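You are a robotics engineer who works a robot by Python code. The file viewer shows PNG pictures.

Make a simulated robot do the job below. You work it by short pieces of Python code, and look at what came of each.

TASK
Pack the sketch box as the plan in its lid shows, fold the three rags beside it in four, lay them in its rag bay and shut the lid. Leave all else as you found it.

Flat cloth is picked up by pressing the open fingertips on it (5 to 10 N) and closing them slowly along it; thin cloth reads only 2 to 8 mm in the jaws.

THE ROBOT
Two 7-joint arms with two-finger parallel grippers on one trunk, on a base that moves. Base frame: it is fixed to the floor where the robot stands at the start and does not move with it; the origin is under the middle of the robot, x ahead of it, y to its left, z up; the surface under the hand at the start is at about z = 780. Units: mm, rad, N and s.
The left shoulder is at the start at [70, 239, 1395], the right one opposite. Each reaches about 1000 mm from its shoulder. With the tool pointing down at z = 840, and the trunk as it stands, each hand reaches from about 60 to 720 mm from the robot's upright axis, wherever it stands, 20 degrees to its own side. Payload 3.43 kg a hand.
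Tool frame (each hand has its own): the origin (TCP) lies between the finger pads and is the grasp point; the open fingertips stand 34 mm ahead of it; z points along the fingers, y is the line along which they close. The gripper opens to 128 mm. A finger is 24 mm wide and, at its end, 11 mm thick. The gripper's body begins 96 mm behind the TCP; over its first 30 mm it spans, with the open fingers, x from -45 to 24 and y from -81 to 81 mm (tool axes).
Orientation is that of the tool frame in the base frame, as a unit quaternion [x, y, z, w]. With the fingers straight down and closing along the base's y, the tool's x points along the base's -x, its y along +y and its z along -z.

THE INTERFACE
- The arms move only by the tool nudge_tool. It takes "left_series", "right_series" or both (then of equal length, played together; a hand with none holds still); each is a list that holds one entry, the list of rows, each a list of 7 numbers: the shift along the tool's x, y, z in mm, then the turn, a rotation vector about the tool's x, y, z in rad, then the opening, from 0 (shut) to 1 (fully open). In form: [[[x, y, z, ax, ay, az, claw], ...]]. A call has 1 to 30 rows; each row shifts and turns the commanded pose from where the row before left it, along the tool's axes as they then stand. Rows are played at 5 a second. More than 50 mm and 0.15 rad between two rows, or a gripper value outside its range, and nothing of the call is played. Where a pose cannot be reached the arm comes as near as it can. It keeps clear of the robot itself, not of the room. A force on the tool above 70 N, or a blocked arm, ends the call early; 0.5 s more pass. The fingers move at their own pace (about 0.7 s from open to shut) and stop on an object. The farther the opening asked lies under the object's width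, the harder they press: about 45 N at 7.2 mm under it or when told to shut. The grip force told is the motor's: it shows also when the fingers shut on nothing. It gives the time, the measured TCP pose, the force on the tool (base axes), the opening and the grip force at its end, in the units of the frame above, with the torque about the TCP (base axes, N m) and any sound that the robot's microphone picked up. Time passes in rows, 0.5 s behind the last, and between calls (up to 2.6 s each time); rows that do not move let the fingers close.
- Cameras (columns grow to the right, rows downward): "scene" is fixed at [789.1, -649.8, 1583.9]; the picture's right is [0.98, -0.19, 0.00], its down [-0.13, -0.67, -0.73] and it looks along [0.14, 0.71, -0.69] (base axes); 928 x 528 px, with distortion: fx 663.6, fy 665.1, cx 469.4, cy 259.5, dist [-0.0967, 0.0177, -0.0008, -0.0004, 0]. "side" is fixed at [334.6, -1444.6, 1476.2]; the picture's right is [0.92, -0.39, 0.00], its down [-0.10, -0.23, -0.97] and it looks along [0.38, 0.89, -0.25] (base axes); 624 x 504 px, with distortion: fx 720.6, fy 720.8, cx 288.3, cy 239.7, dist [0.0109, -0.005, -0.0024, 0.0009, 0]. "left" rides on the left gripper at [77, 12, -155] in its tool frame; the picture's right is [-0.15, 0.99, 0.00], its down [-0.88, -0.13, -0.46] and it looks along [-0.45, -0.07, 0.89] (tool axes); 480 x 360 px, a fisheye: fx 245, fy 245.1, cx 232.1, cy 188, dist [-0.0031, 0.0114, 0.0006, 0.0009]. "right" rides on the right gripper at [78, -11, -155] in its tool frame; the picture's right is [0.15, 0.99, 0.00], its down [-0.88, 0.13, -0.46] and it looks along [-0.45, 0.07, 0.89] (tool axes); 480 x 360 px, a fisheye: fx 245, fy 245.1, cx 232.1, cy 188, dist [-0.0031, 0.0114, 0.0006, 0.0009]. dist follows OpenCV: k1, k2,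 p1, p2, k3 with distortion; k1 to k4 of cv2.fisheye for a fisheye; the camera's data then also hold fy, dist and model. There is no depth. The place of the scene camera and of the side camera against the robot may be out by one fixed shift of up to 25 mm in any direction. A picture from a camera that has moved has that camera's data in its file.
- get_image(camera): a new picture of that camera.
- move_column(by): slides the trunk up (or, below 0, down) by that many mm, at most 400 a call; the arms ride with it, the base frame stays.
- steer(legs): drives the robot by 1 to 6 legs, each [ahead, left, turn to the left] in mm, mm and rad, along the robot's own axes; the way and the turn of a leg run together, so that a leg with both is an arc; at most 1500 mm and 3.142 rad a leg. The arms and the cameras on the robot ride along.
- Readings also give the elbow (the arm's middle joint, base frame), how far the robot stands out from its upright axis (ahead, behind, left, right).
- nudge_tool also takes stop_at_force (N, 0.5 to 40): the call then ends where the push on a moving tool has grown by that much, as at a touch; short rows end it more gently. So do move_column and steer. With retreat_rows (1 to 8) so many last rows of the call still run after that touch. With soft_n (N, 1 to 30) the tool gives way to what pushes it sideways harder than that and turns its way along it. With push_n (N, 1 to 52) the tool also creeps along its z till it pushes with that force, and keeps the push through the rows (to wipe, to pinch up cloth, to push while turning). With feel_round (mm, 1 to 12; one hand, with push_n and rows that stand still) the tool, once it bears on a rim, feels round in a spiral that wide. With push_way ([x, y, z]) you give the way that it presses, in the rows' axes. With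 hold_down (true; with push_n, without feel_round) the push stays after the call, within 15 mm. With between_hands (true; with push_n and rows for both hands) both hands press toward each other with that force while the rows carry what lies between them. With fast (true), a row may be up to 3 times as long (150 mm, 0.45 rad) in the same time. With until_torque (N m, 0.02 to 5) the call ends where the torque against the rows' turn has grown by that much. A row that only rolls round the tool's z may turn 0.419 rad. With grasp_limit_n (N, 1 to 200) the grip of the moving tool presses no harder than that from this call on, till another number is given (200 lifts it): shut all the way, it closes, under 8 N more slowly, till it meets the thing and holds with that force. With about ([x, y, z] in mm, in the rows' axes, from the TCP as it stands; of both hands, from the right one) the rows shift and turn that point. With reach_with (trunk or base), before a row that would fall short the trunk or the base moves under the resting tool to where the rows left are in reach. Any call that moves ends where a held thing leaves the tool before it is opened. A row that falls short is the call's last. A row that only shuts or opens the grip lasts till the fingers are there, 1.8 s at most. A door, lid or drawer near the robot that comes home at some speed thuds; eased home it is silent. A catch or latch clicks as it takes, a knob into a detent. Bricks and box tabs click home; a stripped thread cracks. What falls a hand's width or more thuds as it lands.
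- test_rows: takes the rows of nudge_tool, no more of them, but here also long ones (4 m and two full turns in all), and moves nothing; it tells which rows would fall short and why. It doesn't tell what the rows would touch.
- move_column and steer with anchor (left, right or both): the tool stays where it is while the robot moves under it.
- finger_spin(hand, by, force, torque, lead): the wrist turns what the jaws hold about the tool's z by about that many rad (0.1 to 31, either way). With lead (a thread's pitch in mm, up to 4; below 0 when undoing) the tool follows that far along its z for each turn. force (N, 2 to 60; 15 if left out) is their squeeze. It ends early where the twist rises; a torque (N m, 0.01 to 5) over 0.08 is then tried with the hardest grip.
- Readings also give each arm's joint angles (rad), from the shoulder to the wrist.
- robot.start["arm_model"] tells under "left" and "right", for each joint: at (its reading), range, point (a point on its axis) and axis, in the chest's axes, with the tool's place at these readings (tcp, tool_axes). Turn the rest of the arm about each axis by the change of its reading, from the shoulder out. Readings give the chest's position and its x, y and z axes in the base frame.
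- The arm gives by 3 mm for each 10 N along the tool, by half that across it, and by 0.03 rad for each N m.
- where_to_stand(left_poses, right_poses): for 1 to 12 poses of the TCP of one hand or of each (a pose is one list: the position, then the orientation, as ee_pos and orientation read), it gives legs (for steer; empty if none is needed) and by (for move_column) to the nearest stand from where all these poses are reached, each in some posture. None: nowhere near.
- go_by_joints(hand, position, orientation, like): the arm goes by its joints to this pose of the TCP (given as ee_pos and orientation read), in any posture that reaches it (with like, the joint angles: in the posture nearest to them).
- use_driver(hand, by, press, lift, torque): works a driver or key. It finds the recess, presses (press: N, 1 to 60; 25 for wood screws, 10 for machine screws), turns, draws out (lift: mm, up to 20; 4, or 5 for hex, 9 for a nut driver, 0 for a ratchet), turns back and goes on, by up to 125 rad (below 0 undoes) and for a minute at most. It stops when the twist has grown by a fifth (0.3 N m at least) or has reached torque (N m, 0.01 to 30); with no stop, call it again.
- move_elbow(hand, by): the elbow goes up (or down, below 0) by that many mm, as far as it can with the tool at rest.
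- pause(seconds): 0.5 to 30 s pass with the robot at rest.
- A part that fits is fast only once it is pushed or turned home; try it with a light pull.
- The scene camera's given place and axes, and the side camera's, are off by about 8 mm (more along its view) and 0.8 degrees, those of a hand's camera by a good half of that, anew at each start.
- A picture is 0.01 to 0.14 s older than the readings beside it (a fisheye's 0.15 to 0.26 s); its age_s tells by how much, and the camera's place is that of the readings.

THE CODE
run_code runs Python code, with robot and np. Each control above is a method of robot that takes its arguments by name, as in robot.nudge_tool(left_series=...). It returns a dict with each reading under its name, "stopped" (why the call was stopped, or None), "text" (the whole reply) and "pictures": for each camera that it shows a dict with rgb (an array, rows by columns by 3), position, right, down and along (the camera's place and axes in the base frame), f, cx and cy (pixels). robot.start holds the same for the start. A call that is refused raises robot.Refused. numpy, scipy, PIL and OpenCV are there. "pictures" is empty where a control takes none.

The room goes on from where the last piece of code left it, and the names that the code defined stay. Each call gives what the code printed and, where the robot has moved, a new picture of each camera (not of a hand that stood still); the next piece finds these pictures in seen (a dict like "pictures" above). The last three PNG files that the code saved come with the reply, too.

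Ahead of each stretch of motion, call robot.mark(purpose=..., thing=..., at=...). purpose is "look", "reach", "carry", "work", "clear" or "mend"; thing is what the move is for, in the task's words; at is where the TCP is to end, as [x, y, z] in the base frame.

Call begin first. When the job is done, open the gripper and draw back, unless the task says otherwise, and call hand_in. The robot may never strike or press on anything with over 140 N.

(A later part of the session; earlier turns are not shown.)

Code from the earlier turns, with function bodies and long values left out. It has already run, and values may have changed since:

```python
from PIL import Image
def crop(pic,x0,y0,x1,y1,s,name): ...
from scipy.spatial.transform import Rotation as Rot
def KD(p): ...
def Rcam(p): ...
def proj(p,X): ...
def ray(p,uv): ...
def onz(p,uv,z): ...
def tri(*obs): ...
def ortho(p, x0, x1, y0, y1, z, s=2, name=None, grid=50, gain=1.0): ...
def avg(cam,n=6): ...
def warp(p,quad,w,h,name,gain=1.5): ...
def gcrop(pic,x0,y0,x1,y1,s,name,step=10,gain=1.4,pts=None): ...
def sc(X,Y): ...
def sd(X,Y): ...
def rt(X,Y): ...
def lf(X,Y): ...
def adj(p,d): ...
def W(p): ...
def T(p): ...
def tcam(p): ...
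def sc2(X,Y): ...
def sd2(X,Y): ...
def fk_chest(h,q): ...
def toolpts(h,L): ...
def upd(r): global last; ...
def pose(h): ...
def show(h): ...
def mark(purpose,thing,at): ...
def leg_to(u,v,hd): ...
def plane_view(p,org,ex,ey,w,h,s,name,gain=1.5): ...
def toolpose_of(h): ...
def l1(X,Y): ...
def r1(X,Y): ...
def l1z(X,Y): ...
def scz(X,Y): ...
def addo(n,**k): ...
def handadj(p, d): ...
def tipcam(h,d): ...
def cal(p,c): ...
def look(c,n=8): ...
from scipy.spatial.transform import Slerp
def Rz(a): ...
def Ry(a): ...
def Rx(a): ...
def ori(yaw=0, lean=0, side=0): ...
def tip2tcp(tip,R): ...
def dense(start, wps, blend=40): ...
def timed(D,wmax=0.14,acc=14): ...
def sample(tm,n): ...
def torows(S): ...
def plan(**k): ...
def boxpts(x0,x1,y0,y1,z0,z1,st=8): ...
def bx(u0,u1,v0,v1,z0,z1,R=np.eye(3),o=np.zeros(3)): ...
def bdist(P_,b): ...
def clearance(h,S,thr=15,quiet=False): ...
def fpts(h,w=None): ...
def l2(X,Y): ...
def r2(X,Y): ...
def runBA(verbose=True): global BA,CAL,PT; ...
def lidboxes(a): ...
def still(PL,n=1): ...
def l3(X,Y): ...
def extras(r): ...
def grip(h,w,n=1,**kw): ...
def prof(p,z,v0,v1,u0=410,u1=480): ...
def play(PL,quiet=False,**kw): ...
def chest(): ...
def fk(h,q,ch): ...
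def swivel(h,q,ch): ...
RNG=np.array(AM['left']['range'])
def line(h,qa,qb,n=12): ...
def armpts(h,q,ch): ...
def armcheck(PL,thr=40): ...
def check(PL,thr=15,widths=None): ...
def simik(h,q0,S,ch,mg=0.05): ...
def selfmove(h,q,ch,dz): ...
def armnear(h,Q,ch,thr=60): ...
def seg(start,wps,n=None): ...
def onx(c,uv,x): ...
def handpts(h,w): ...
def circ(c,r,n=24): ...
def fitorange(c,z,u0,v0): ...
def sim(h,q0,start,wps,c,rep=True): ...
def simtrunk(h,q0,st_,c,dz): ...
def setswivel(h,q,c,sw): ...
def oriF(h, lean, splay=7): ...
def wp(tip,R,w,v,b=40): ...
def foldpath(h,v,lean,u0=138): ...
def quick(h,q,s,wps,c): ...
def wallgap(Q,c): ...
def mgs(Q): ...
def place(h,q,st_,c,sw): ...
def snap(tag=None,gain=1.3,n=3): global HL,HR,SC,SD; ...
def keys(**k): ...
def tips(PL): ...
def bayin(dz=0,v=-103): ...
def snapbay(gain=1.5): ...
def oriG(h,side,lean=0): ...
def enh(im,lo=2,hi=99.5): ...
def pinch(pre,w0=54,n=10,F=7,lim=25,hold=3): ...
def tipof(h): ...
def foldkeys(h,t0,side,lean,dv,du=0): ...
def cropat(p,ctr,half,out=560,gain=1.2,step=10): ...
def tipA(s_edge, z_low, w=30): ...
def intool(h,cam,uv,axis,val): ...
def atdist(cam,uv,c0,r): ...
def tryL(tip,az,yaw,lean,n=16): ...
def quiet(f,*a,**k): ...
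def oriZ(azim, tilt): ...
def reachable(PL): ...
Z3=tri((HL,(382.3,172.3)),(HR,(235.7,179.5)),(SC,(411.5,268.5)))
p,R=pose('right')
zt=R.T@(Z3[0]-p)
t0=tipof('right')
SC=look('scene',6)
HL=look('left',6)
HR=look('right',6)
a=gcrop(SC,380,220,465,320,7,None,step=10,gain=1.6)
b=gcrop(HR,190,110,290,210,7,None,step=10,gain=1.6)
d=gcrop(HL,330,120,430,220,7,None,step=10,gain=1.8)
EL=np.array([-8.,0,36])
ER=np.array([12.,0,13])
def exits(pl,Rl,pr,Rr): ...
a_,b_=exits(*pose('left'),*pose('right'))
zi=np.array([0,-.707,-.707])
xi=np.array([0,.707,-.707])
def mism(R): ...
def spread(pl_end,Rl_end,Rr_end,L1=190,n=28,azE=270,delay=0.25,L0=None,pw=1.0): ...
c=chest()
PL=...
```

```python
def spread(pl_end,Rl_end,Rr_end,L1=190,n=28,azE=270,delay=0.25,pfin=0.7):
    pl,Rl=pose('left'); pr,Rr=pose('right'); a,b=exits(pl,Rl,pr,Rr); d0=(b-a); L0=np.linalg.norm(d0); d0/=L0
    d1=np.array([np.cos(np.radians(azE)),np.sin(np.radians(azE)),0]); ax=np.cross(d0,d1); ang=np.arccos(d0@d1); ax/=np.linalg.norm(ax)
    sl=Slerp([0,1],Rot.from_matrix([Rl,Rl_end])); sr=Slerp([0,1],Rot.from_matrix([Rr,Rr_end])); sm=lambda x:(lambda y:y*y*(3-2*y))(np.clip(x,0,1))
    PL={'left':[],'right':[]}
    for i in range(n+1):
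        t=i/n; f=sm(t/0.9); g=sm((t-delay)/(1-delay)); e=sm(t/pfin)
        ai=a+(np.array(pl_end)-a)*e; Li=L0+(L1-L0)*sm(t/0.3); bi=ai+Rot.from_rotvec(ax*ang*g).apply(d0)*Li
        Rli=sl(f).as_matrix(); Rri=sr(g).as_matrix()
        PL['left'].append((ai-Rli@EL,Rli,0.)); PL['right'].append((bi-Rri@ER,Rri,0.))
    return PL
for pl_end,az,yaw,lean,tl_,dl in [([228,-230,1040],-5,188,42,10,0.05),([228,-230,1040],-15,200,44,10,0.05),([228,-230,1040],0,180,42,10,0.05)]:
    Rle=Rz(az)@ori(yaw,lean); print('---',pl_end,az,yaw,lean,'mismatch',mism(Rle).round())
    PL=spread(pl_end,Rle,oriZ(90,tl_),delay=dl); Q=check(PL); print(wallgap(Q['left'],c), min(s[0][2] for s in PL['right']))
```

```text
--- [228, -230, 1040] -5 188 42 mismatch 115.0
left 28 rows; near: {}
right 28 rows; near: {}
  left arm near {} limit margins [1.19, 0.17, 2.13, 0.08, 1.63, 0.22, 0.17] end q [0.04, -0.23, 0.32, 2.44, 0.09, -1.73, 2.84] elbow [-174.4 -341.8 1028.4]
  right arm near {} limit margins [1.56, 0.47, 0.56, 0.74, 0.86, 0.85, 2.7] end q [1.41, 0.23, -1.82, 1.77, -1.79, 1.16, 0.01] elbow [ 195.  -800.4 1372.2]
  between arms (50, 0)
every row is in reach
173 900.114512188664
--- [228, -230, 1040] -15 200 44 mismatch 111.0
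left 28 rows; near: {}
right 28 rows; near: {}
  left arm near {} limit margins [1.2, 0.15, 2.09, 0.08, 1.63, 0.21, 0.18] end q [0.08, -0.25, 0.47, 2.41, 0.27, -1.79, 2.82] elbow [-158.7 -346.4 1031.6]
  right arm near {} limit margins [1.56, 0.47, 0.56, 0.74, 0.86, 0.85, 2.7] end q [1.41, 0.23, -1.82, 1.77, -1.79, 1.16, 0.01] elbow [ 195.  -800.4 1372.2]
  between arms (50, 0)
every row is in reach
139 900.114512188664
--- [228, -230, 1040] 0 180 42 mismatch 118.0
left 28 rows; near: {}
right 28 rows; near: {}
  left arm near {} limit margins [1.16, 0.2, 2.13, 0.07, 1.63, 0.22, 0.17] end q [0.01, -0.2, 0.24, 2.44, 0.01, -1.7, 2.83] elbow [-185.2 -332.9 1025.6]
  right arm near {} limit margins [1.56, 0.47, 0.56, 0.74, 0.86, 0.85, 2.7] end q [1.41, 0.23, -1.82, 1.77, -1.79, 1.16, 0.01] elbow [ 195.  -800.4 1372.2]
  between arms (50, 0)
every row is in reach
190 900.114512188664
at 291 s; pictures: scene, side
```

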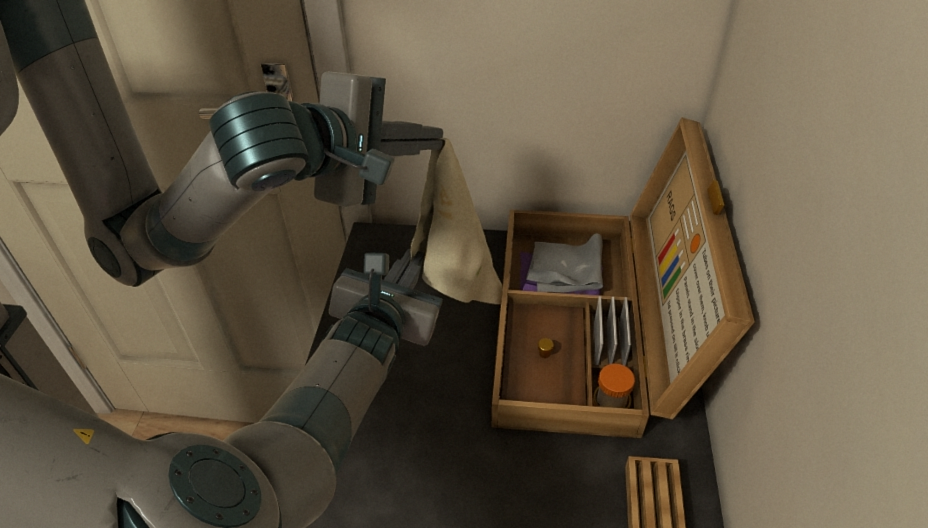

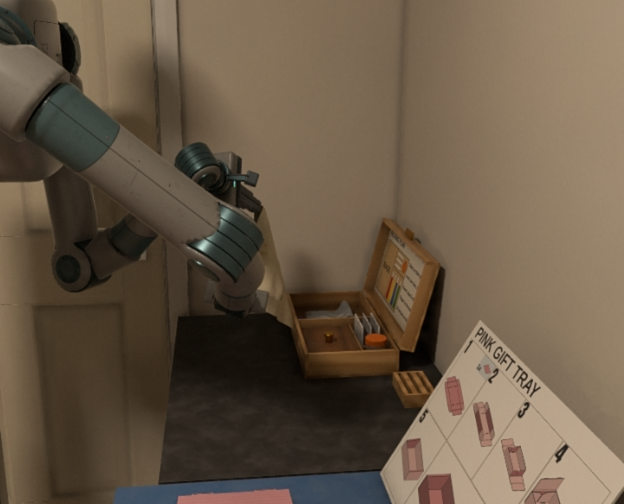

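```python
Rle=Rz(-12)@ori(196,44)
best=None
for ue,pf in [(215,0.95),(218,0.85),(222,0.8),(228,0.7)]:
    PL=spread([ue,-230,1042],Rle,oriZ(90,10),L1=190,n=26,delay=0.0,pfin=pf); Q=quiet(check,PL)
    mg=np.minimum(Q['left']-RNG[:,0],RNG[:,1]-Q['left']).min(0); rows=np.array(torows(PL['left']))
    ok=reachable(PL); print(ue,pf,mg.round(2),ok,np.linalg.norm(rows[:,3:6],axis=1).max())
    if ok and mg.min()>0.03 and best is None: best=PL
PL=best; Q=check(PL)
mark('work','beige rag (spread it)',PL['left'][-1][0])
r=play(still(PL,4))
SC=look('scene',4); SD=look('side',6); HL=look('left',4); HR=look('right',4)
gcrop(SD,170,170,330,420,4,'d.png',step=10,gain=1.3); gcrop(SC,300,100,560,450,3,'s.png',step=20,gain=1.3)
a=gcrop(HL,0,0,480,360,1.7,None,step=0,gain=1.4); b=gcrop(HR,0,0,480,360,1.7,None,step=0,gain=1.4); Image.fromarray(np.hstack([a,b])).save('h.png')
```

```text
215 0.95 [ 1.2  0.1  2.1 -0.   1.6  0.2  0.2] True 0.08280985216830616
218 0.85 [1.2 0.1 2.1 0.  1.6 0.2 0.2] True 0.08280985216830616
222 0.8 [1.2 0.1 2.1 0.  1.6 0.2 0.2] True 0.08280985216830616
228 0.7 [1.2 0.2 2.1 0.1 1.6 0.2 0.2] True 0.08280985216830616
left 26 rows; near: {}
right 26 rows; near: {}
  left arm near {} limit margins [1.2, 0.15, 2.13, 0.04, 1.63, 0.21, 0.19] end q [0.05, -0.25, 0.44, 2.44, 0.24, -1.77, 2.81] elbow [-170.5 -347.3 1030.1]
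  right arm near {} limit margins [1.63, 0.47, 0.57, 0.72, 0.8, 0.75, 2.64] end q [1.33, 0.25, -1.71, 1.79, -1.85, 1.25, 0.01] elbow [ 187.8 -807.  1343.7]
  between arms (50, 0)
every row is in reach
  err [-0.4 -1.1 -0.3] [-0.1  0.2  0.2] left tcp [ 203.  -224.9 1072.9] z [0.678, -0.143, -0.721] y [-0.002, -0.981, 0.193] w 1.7 gf 44.9 F [ 0.9 -0.5 -1.8] elbow [-182.2 -319.1 1023. ] q [0.02, -0.18, 0.37, 2.44, 0.26, -1.74, 2.92]
  err [-0.8 -0.4  1.4] [-0.2 -0.2 -0.2] right tcp [ 221.2 -434.5 1054.1] z [0.005, 0.17, -0.985] y [1.0, -0.003, 0.004] w 1.9 gf 45.1 F [-0.5  0.2 -0.5] elbow [ 189.9 -807.7 1343. ] q [1.34, 0.25, -1.71, 1.8, -1.85, 1.26, 0.02]
at 299 s; pictures: scene, right, left, side, d.png, s.png, h.png
```

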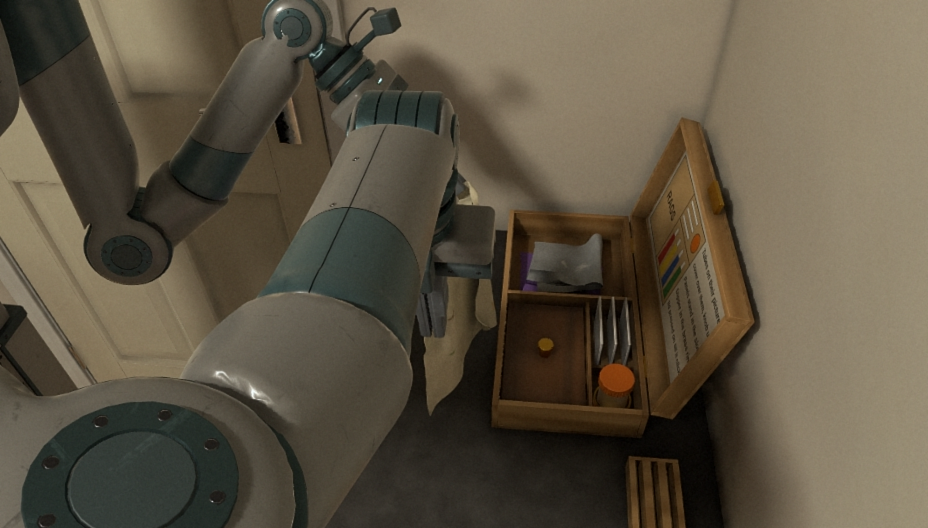

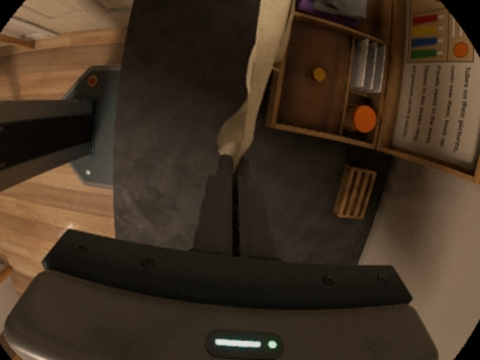

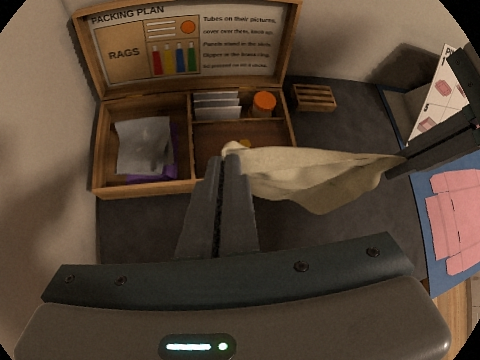

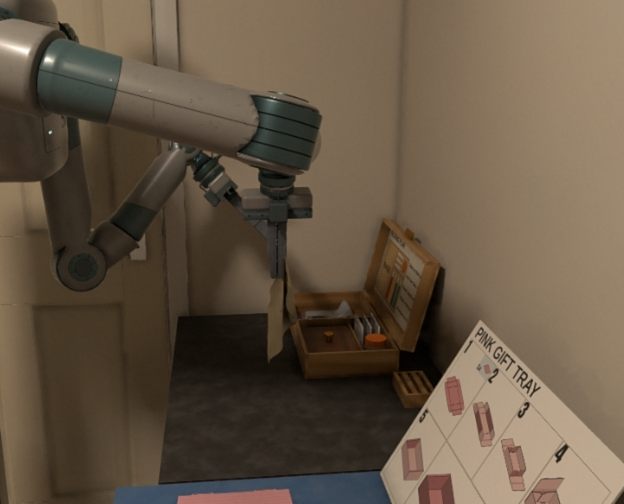

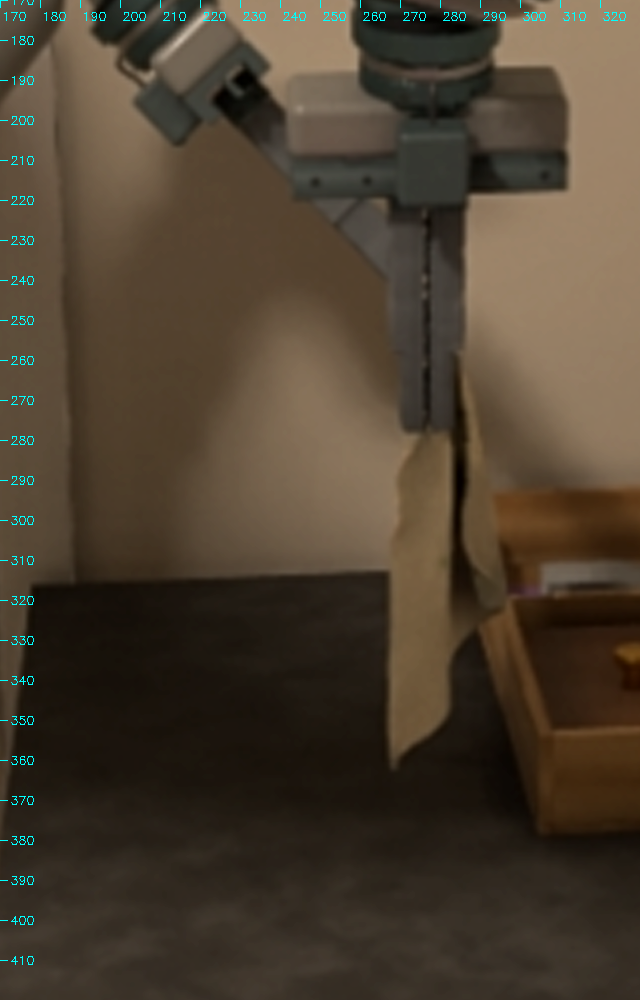

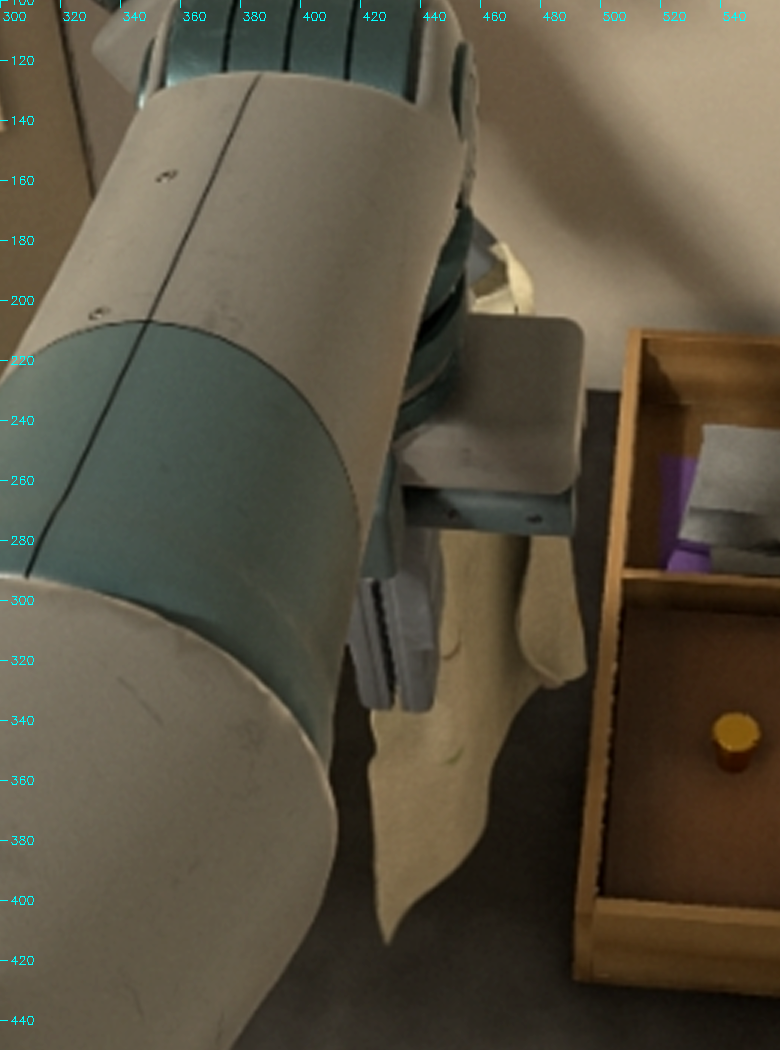

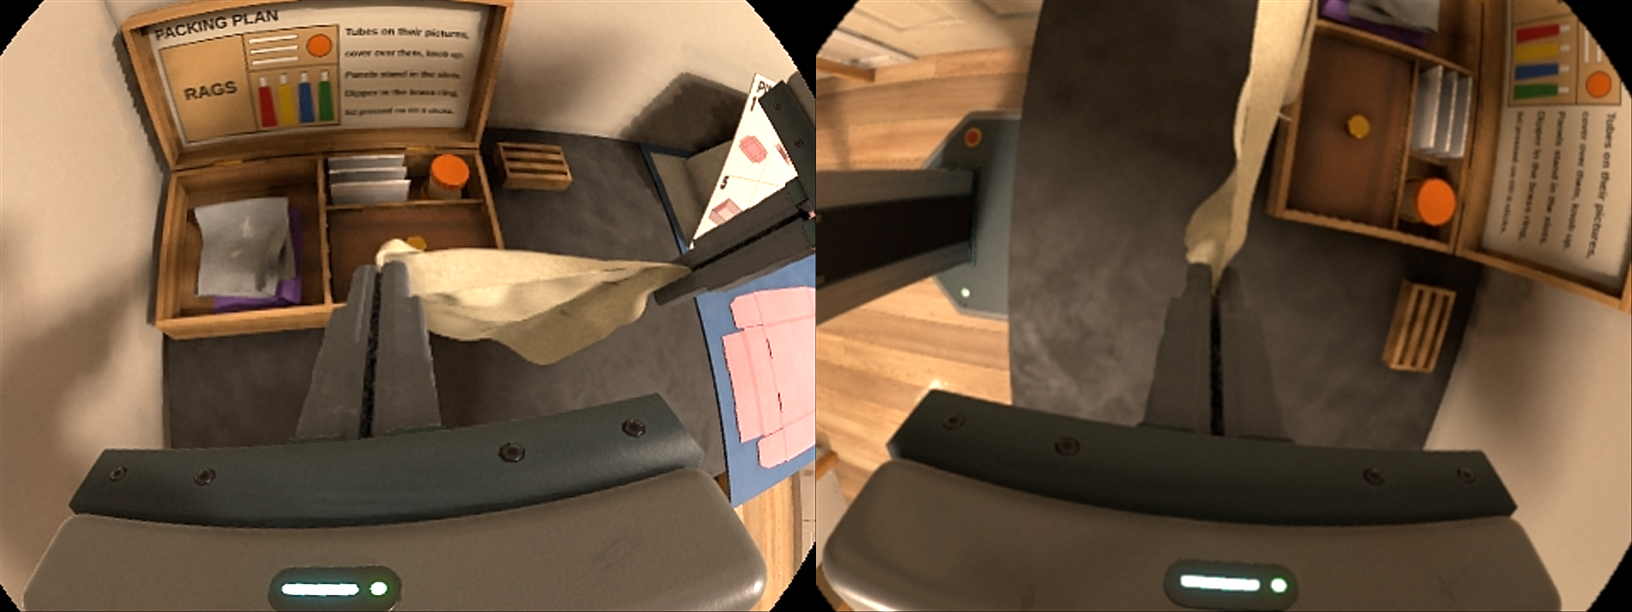

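```python
SC=look('scene',12); SD=look('side',12); HL=look('left',12); HR=look('right',12)
gcrop(HL,200,125,420,225,7,'h.png',step=10,gain=1.4)
a=gcrop(SC,410,165,510,425,3.8,None,step=10,gain=1.7); b=gcrop(SD,255,245,310,375,7.6,None,step=10,gain=2.0); d=gcrop(HR,205,0,310,180,5.49,None,step=10,gain=1.5)
h_=min(x.shape[0] for x in(a,b,d)); Image.fromarray(np.hstack([a[:h_],b[:h_],d[:h_]])).save('s.png')
print('W',tri((SC,(429,414.5)),(SD,(268.5,362.5)),(HL,(319,215))))
```

```text
W (array([ 204.5, -413.2,  827.5]), [array([ 1.2, -0.4]), array([-0.6,  0.3]), array([0.3, 0. ])])
at 299 s; pictures: h.png, s.png
```

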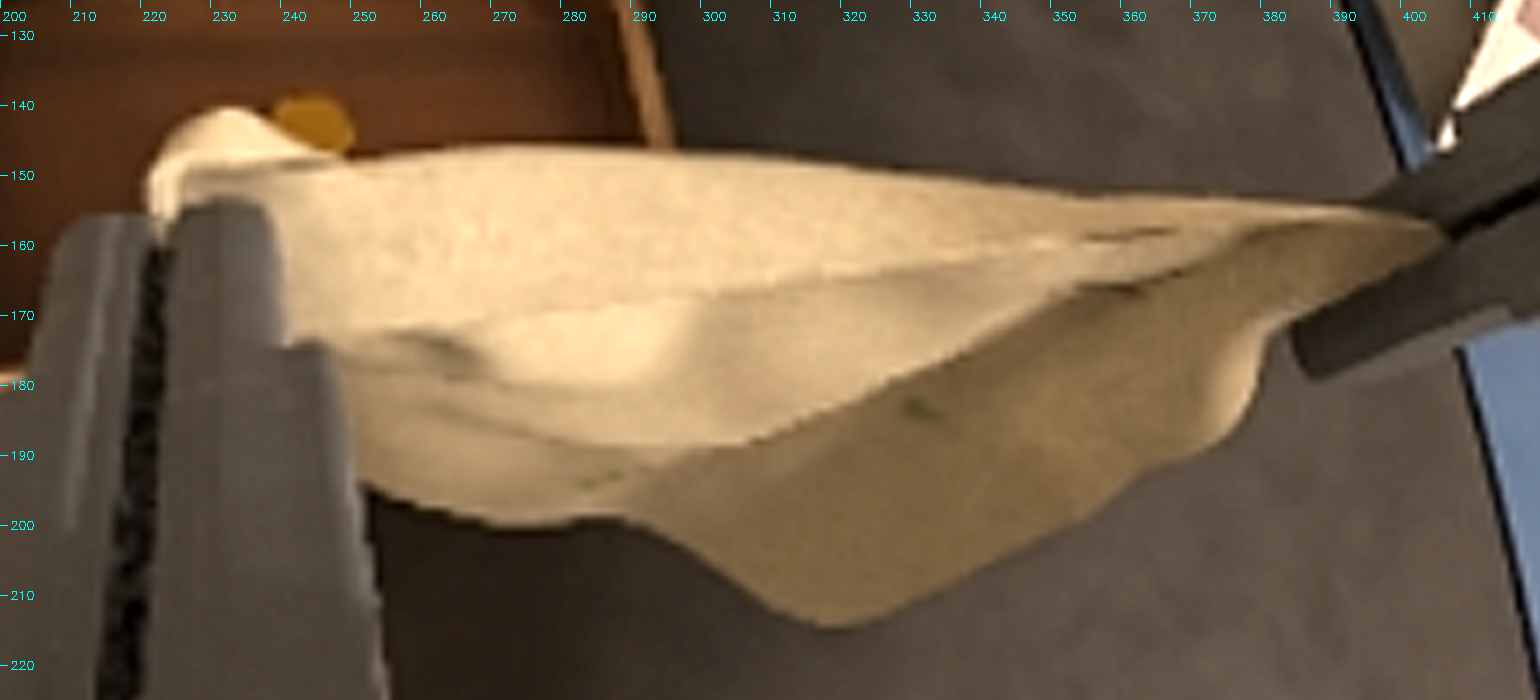

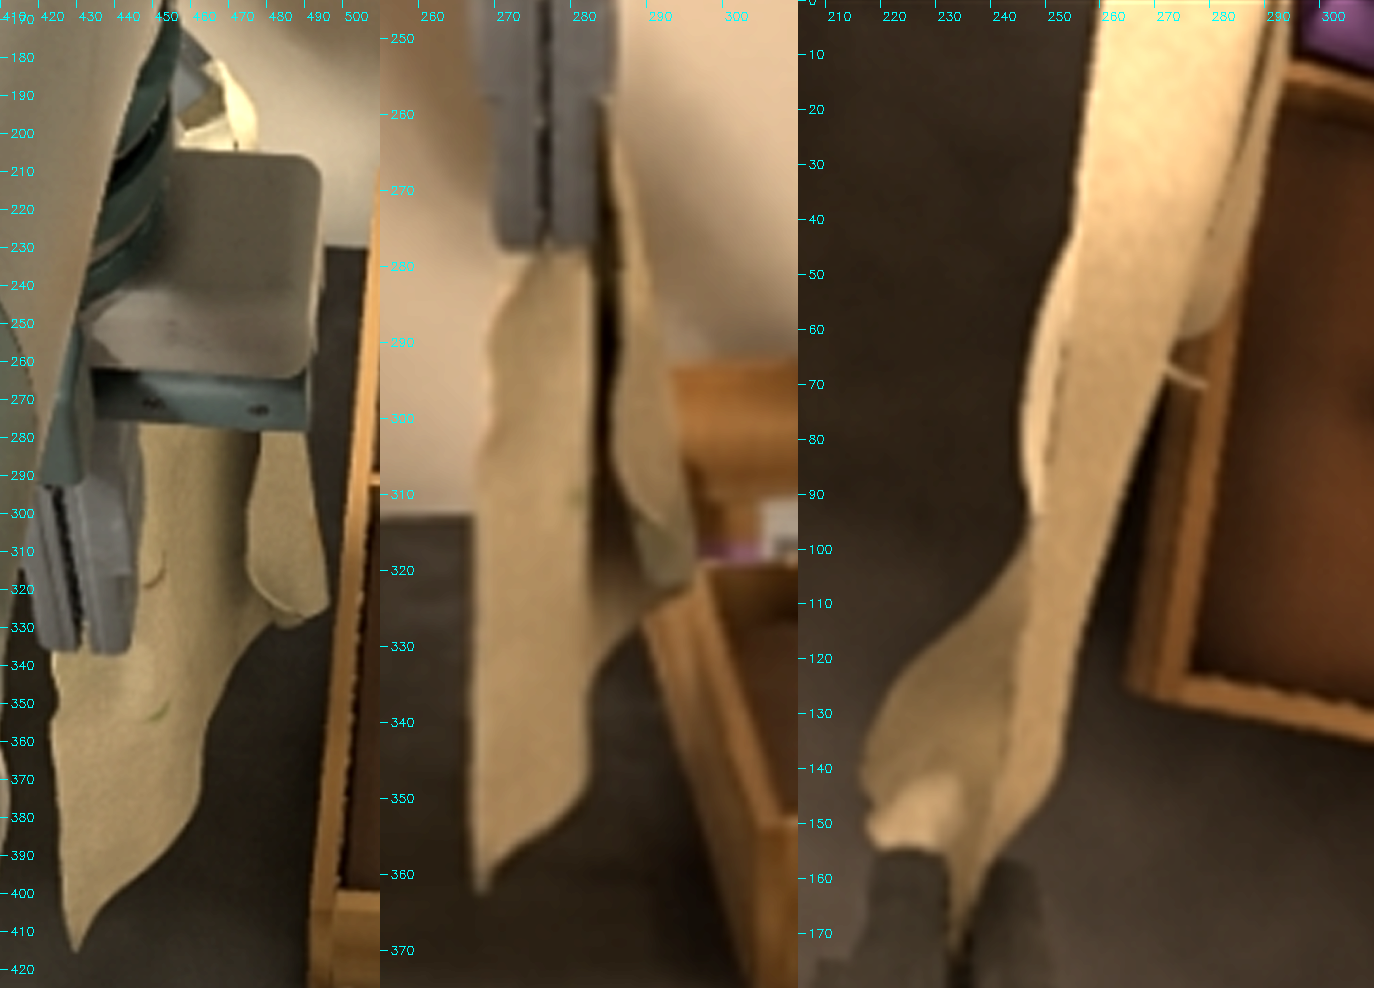

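```python
p,R=pose('right'); t0=tipof('right')
PL=keys(right=[(6,t0+np.array([4,-22,8]),oriZ(90,5),0)]); Q=check(PL)
r=play(still(PL,2),stop_at_force=3)
SC=look('scene',8); SD=look('side',8); HL=look('left',8); HR=look('right',8)
gcrop(HL,200,125,440,235,6.5,'h.png',step=10,gain=1.4)
a=gcrop(SC,410,165,510,445,3.53,None,step=10,gain=1.7); b=gcrop(SD,255,245,310,375,7.6,None,step=10,gain=2.0); d=gcrop(HR,205,0,310,180,5.49,None,step=10,gain=1.5)
h_=min(x.shape[0] for x in(a,b,d)); Image.fromarray(np.hstack([a[:h_],b[:h_],d[:h_]])).save('s.png'); show('left')
```

```text
right max step 5.1 0.02
right 6 rows; near: {}
  right arm near {} limit margins [1.59, 0.65, 0.84, 0.71, 1.01, 0.68, 2.98] end q [1.37, 0.24, -1.73, 1.8, -1.81, 1.33, 0.02] elbow [ 192.  -806.1 1359.4]
  between arms (108, 0)
every row is in reach
STOP: stopped in row 7 (right hand): the force on the tool changed by as much as was asked; the commanded pose now lies on the row's line, as far along as the tool got ["stopped in row 7 (right hand): the force on the tool changed by as much as was asked; the commanded pose now lies on the row's line, as far along as the tool got"]
  err [-0.7  3.3 -0.7] [ 0.8 -0.   0.1] right tcp [ 224.7 -450.4 1061.8] z [0.0, 0.101, -0.995] y [1.0, 0.002, 0.001] w 1.9 gf 44.9 F [-0.6  2.9 -1.2] elbow [ 193.8 -806.5 1356. ] q [1.37, 0.24, -1.72, 1.8, -1.82, 1.32, 0.01]
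left tcp [ 203.4 -226.4 1073. ] z [0.675, -0.152, -0.722] y [-0.008, -0.98, 0.199] w 1.7 gf 45.1 F [ 0.6 -2.7 -1.1] elbow [-181.2 -318.8 1023. ] q [0.02, -0.18, 0.37, 2.44, 0.27, -1.75, 2.92]
at 302 s; pictures: scene, right, side, h.png, s.png
```

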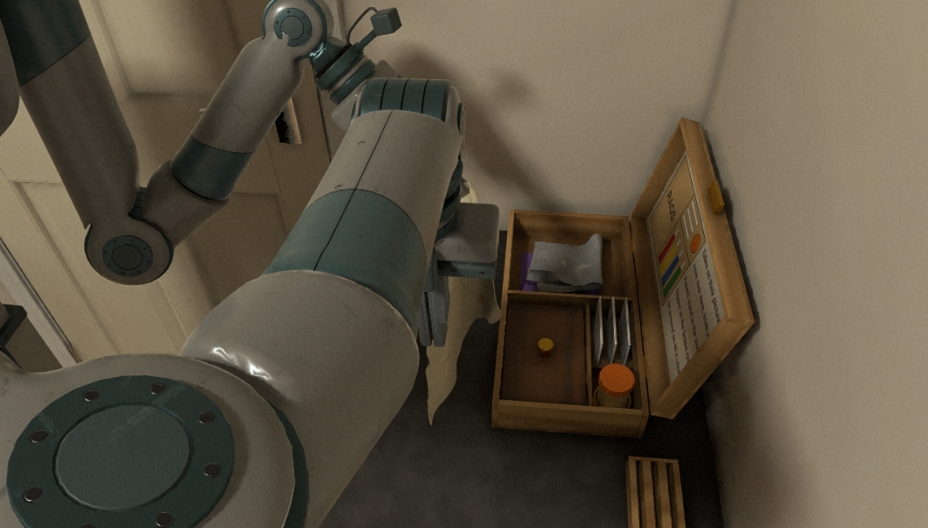

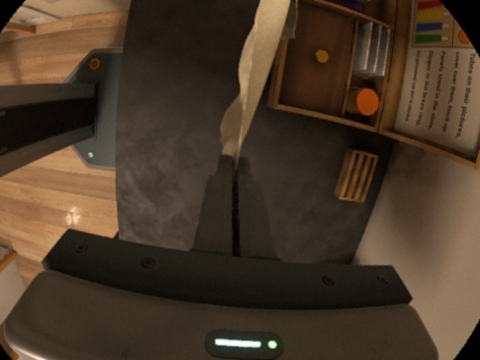

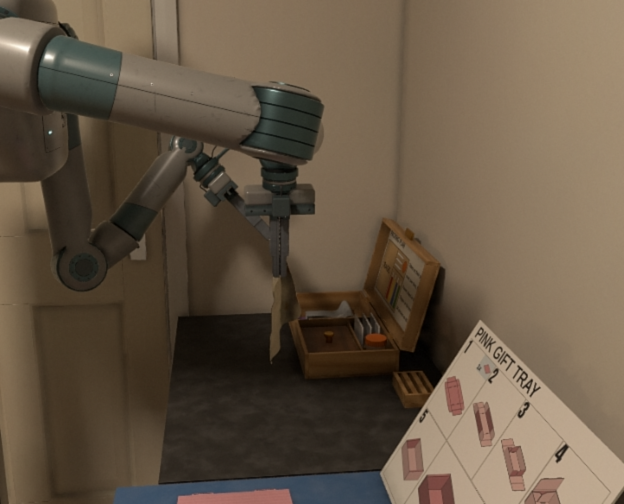

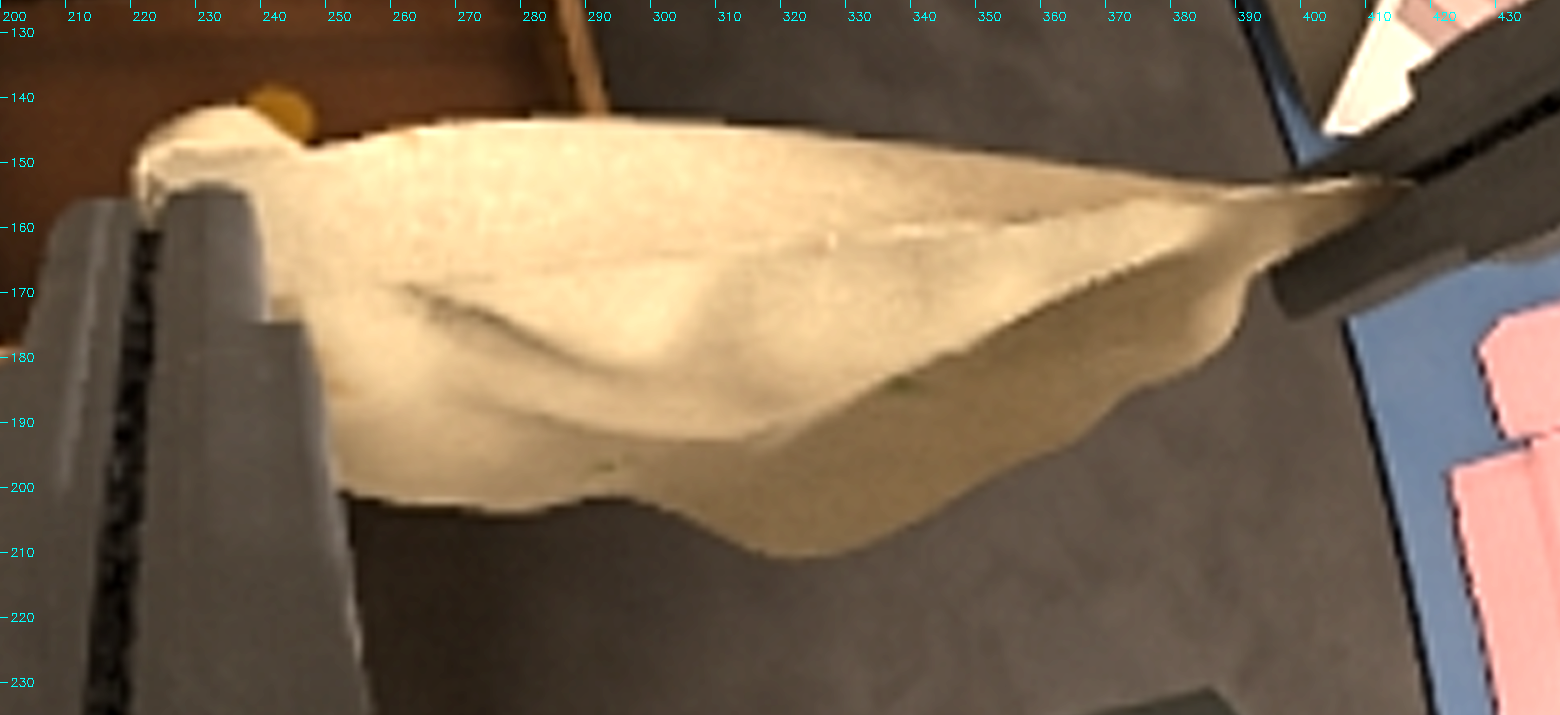

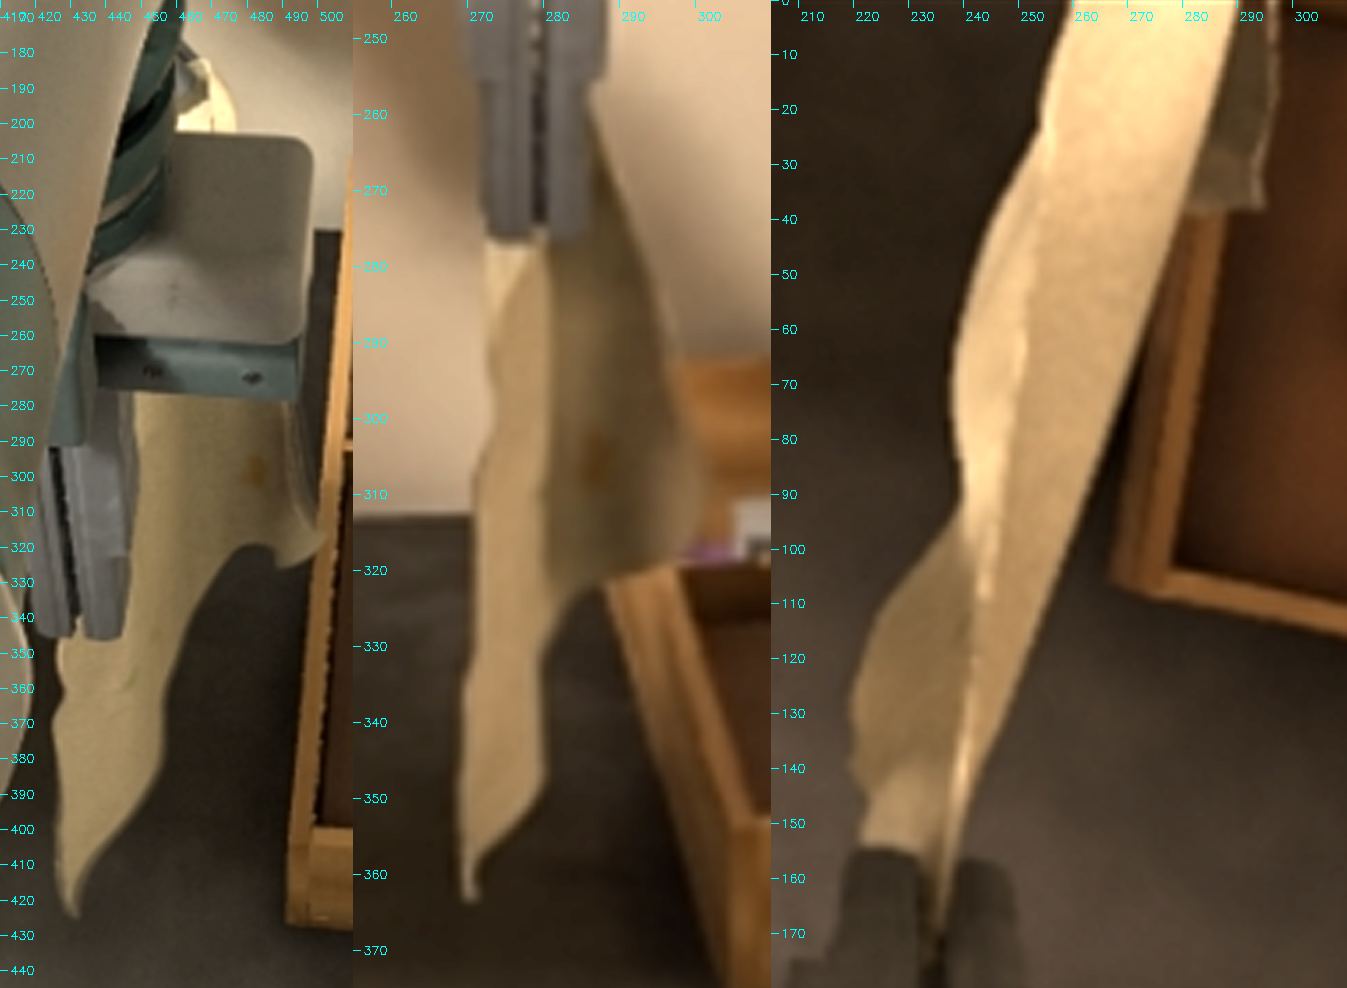

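```python
a_,b_=exits(*pose('left'),*pose('right')); print(a_,b_,np.linalg.norm(a_-b_))
def exL(e,R): return np.array(e,float)-R@EL+34*R[:,2]
def exR(e,R): return np.array(e,float)-R@ER+34*R[:,2]
def RLy(az,lean,T_=184): return Rz(az)@ori(T_-az,lean)
vL=-231; vR=-435.5
KL=[(4,[209,vL,1005],RLy(-12,42)),(10,[155,vL,935],RLy(-12,34)),(16,[82,vL,860],RLy(-12,24)),(23,[14,vL,790],RLy(-12,18))]
KR=[(4,[228,vR+1,1010],oriZ(90,5)),(10,[165,vR,942],oriZ(90,5)),(16,[85,vR,872],oriZ(90,5)),(23,[12,vR+1,811],oriZ(90,5))]
PL=keys(left=[(i,exL(e,R),R,0) for i,e,R in KL],right=[(i,exR(e,R),R,0) for i,e,R in KR]); Q=check(PL); print(wallgap(Q['left'],c))
print([round(np.linalg.norm(np.subtract(*exits(a[0],a[1],b[0],b[1]))),1) for a,b in zip(PL['left'],PL['right'])])
print(np.round(Q['left'][::4],2)); print(np.round(Q['right'][::4],2))
```

```text
[ 221.8 -232.9 1041.7] [ 224.7 -437.1 1050.1] 204.38447120319992
left max step 17.9 0.032
right max step 18.6 0.005
left 23 rows; near: {('fing', 'table'): (9.8, 23.0)}
right 23 rows; near: {('fing', 'table'): (8.0, 23.0)}
  left arm near {} limit margins [0.7, 0.15, 2.19, 0.07, 2.59, 0.26, 0.09] end q [-0.45, -0.25, 0.35, 2.16, 0.13, -1.4, 2.78] elbow [-375.3 -350.1 1056.2]
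  right arm near {} limit margins [1.6, 0.56, 0.54, 0.66, 0.44, 0.68, 2.61] end q [0.9, 0.16, -2.03, 1.84, -2.43, 1.23, 0.4] elbow [ 104.5 -771.6 1170.1]
  between arms (76, 23)
every row is in reach
149
[np.float64(204.4), np.float64(204.3), np.float64(204.1), np.float64(204.1), np.float64(204.4), np.float64(204.8), np.float64(205.0), np.float64(205.0), np.float64(204.9), np.float64(204.9), np.float64(204.9), np.float64(204.8), np.float64(204.8), np.float64(204.8), np.float64(204.8), np.float64(204.8), np.float64(204.9), np.float64(204.9), np.float64(204.9), np.float64(204.8), np.float64(204.7), np.float64(204.7), np.float64(204.6), np.float64(204.6)]
[[ 0.  -0.2  0.4  2.4  0.3 -1.8  2.9]
 [-0.1 -0.2  0.4  2.4  0.3 -1.7  2.9]
 [-0.1 -0.2  0.4  2.4  0.2 -1.6  2.9]
 [-0.2 -0.2  0.4  2.3  0.2 -1.6  2.8]
 [-0.3 -0.2  0.3  2.3  0.1 -1.5  2.8]
 [-0.4 -0.2  0.3  2.2  0.1 -1.4  2.8]]
[[ 1.4  0.2 -1.7  1.8 -1.8  1.3  0. ]
 [ 1.3  0.2 -1.8  1.7 -1.9  1.3 -0. ]
 [ 1.2  0.2 -1.8  1.8 -2.   1.3  0.1]
 [ 1.1  0.2 -1.9  1.8 -2.1  1.2  0.2]
 [ 1.1  0.2 -1.9  1.9 -2.2  1.2  0.3]
 [ 0.9  0.2 -2.   1.9 -2.4  1.2  0.4]]
at 302 s; pictures: scene, side
```

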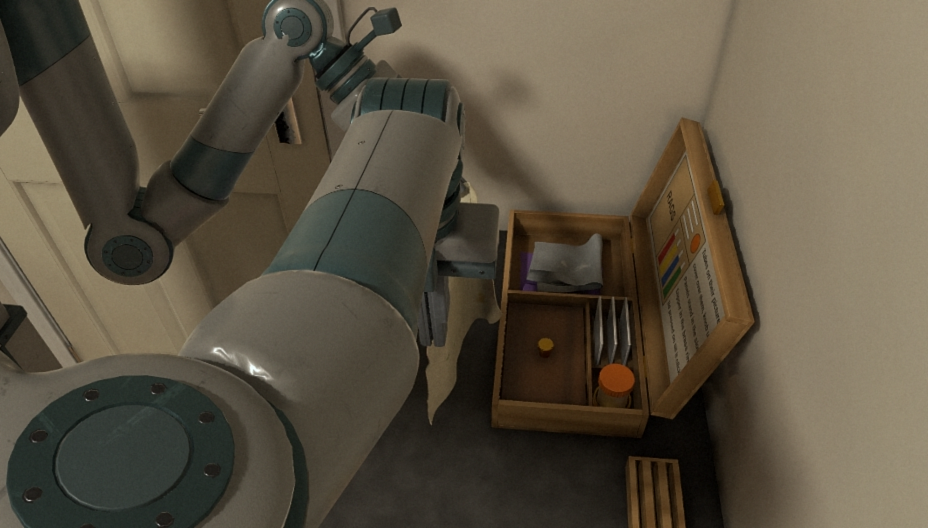

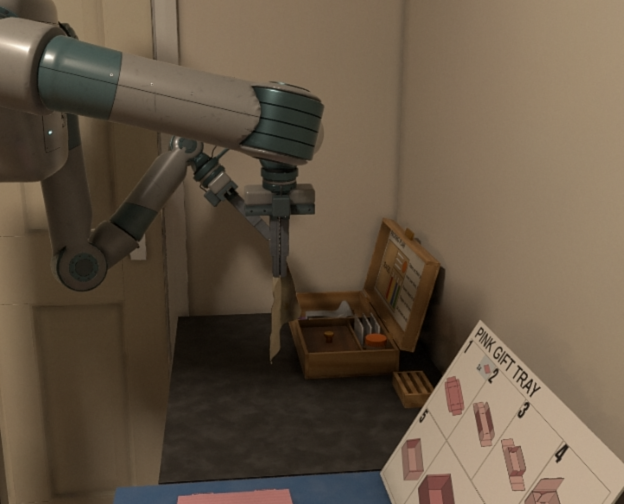

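```python
vR=-433.5
KL=[(5,[208,vL,1003],RLy(-12,42)),(12,[145,vL,925],RLy(-12,33))]
KR=[(5,[227,vR+1,1008],oriZ(90,5)),(12,[155,vR,932],oriZ(90,5))]
PL=keys(left=[(i,exL(e,R),R,0) for i,e,R in KL],right=[(i,exR(e,R),R,0) for i,e,R in KR]); Q=check(PL)
if reachable(PL):
    mark('work','beige rag (lay it flat)',[8,-226,823])
    r=play(still(PL,2))
    snap()
```

```text
left max step 18.2 0.031
right max step 20.7 0.004
left 12 rows; near: {}
right 12 rows; near: {}
  left arm near {} limit margins [0.94, 0.19, 2.19, 0.07, 2.59, 0.26, 0.09] end q [-0.21, -0.21, 0.36, 2.34, 0.21, -1.59, 2.84] elbow [-279.4 -334.8 1027.9]
  right arm near {} limit margins [1.6, 0.61, 0.71, 0.7, 0.8, 0.68, 2.85] end q [1.18, 0.21, -1.86, 1.81, -2.06, 1.25, 0.15] elbow [ 168.1 -790.3 1276.2]
  between arms (92, 12)
every row is in reach
  err [-0.4  0.8 -0.3] [-0.2 -0.2  0. ] left tcp [ 132.1 -225.3  959.1] z [0.536, -0.117, -0.836] y [0.026, -0.988, 0.154] w 1.7 gf 45.2 F [ 1.2 -3.2 -0.7] elbow [-286.4 -313.3 1026. ] q [-0.23, -0.16, 0.32, 2.34, 0.23, -1.57, 2.9]
  err [-0.1 -0.2 -0.2] [ 0.3  0.1 -0. ] right tcp [ 154.9 -446.7  943.7] z [-0.001, 0.093, -0.996] y [1.0, -0.0, -0.001] w 1.9 gf 45.2 F [-0.2  2.   0.7] elbow [ 168.8 -793.2 1274. ] q [1.18, 0.21, -1.85, 1.81, -2.06, 1.24, 0.14]
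at 305 s; pictures: scene, right, left, side, h.png, d.png, s.png
```

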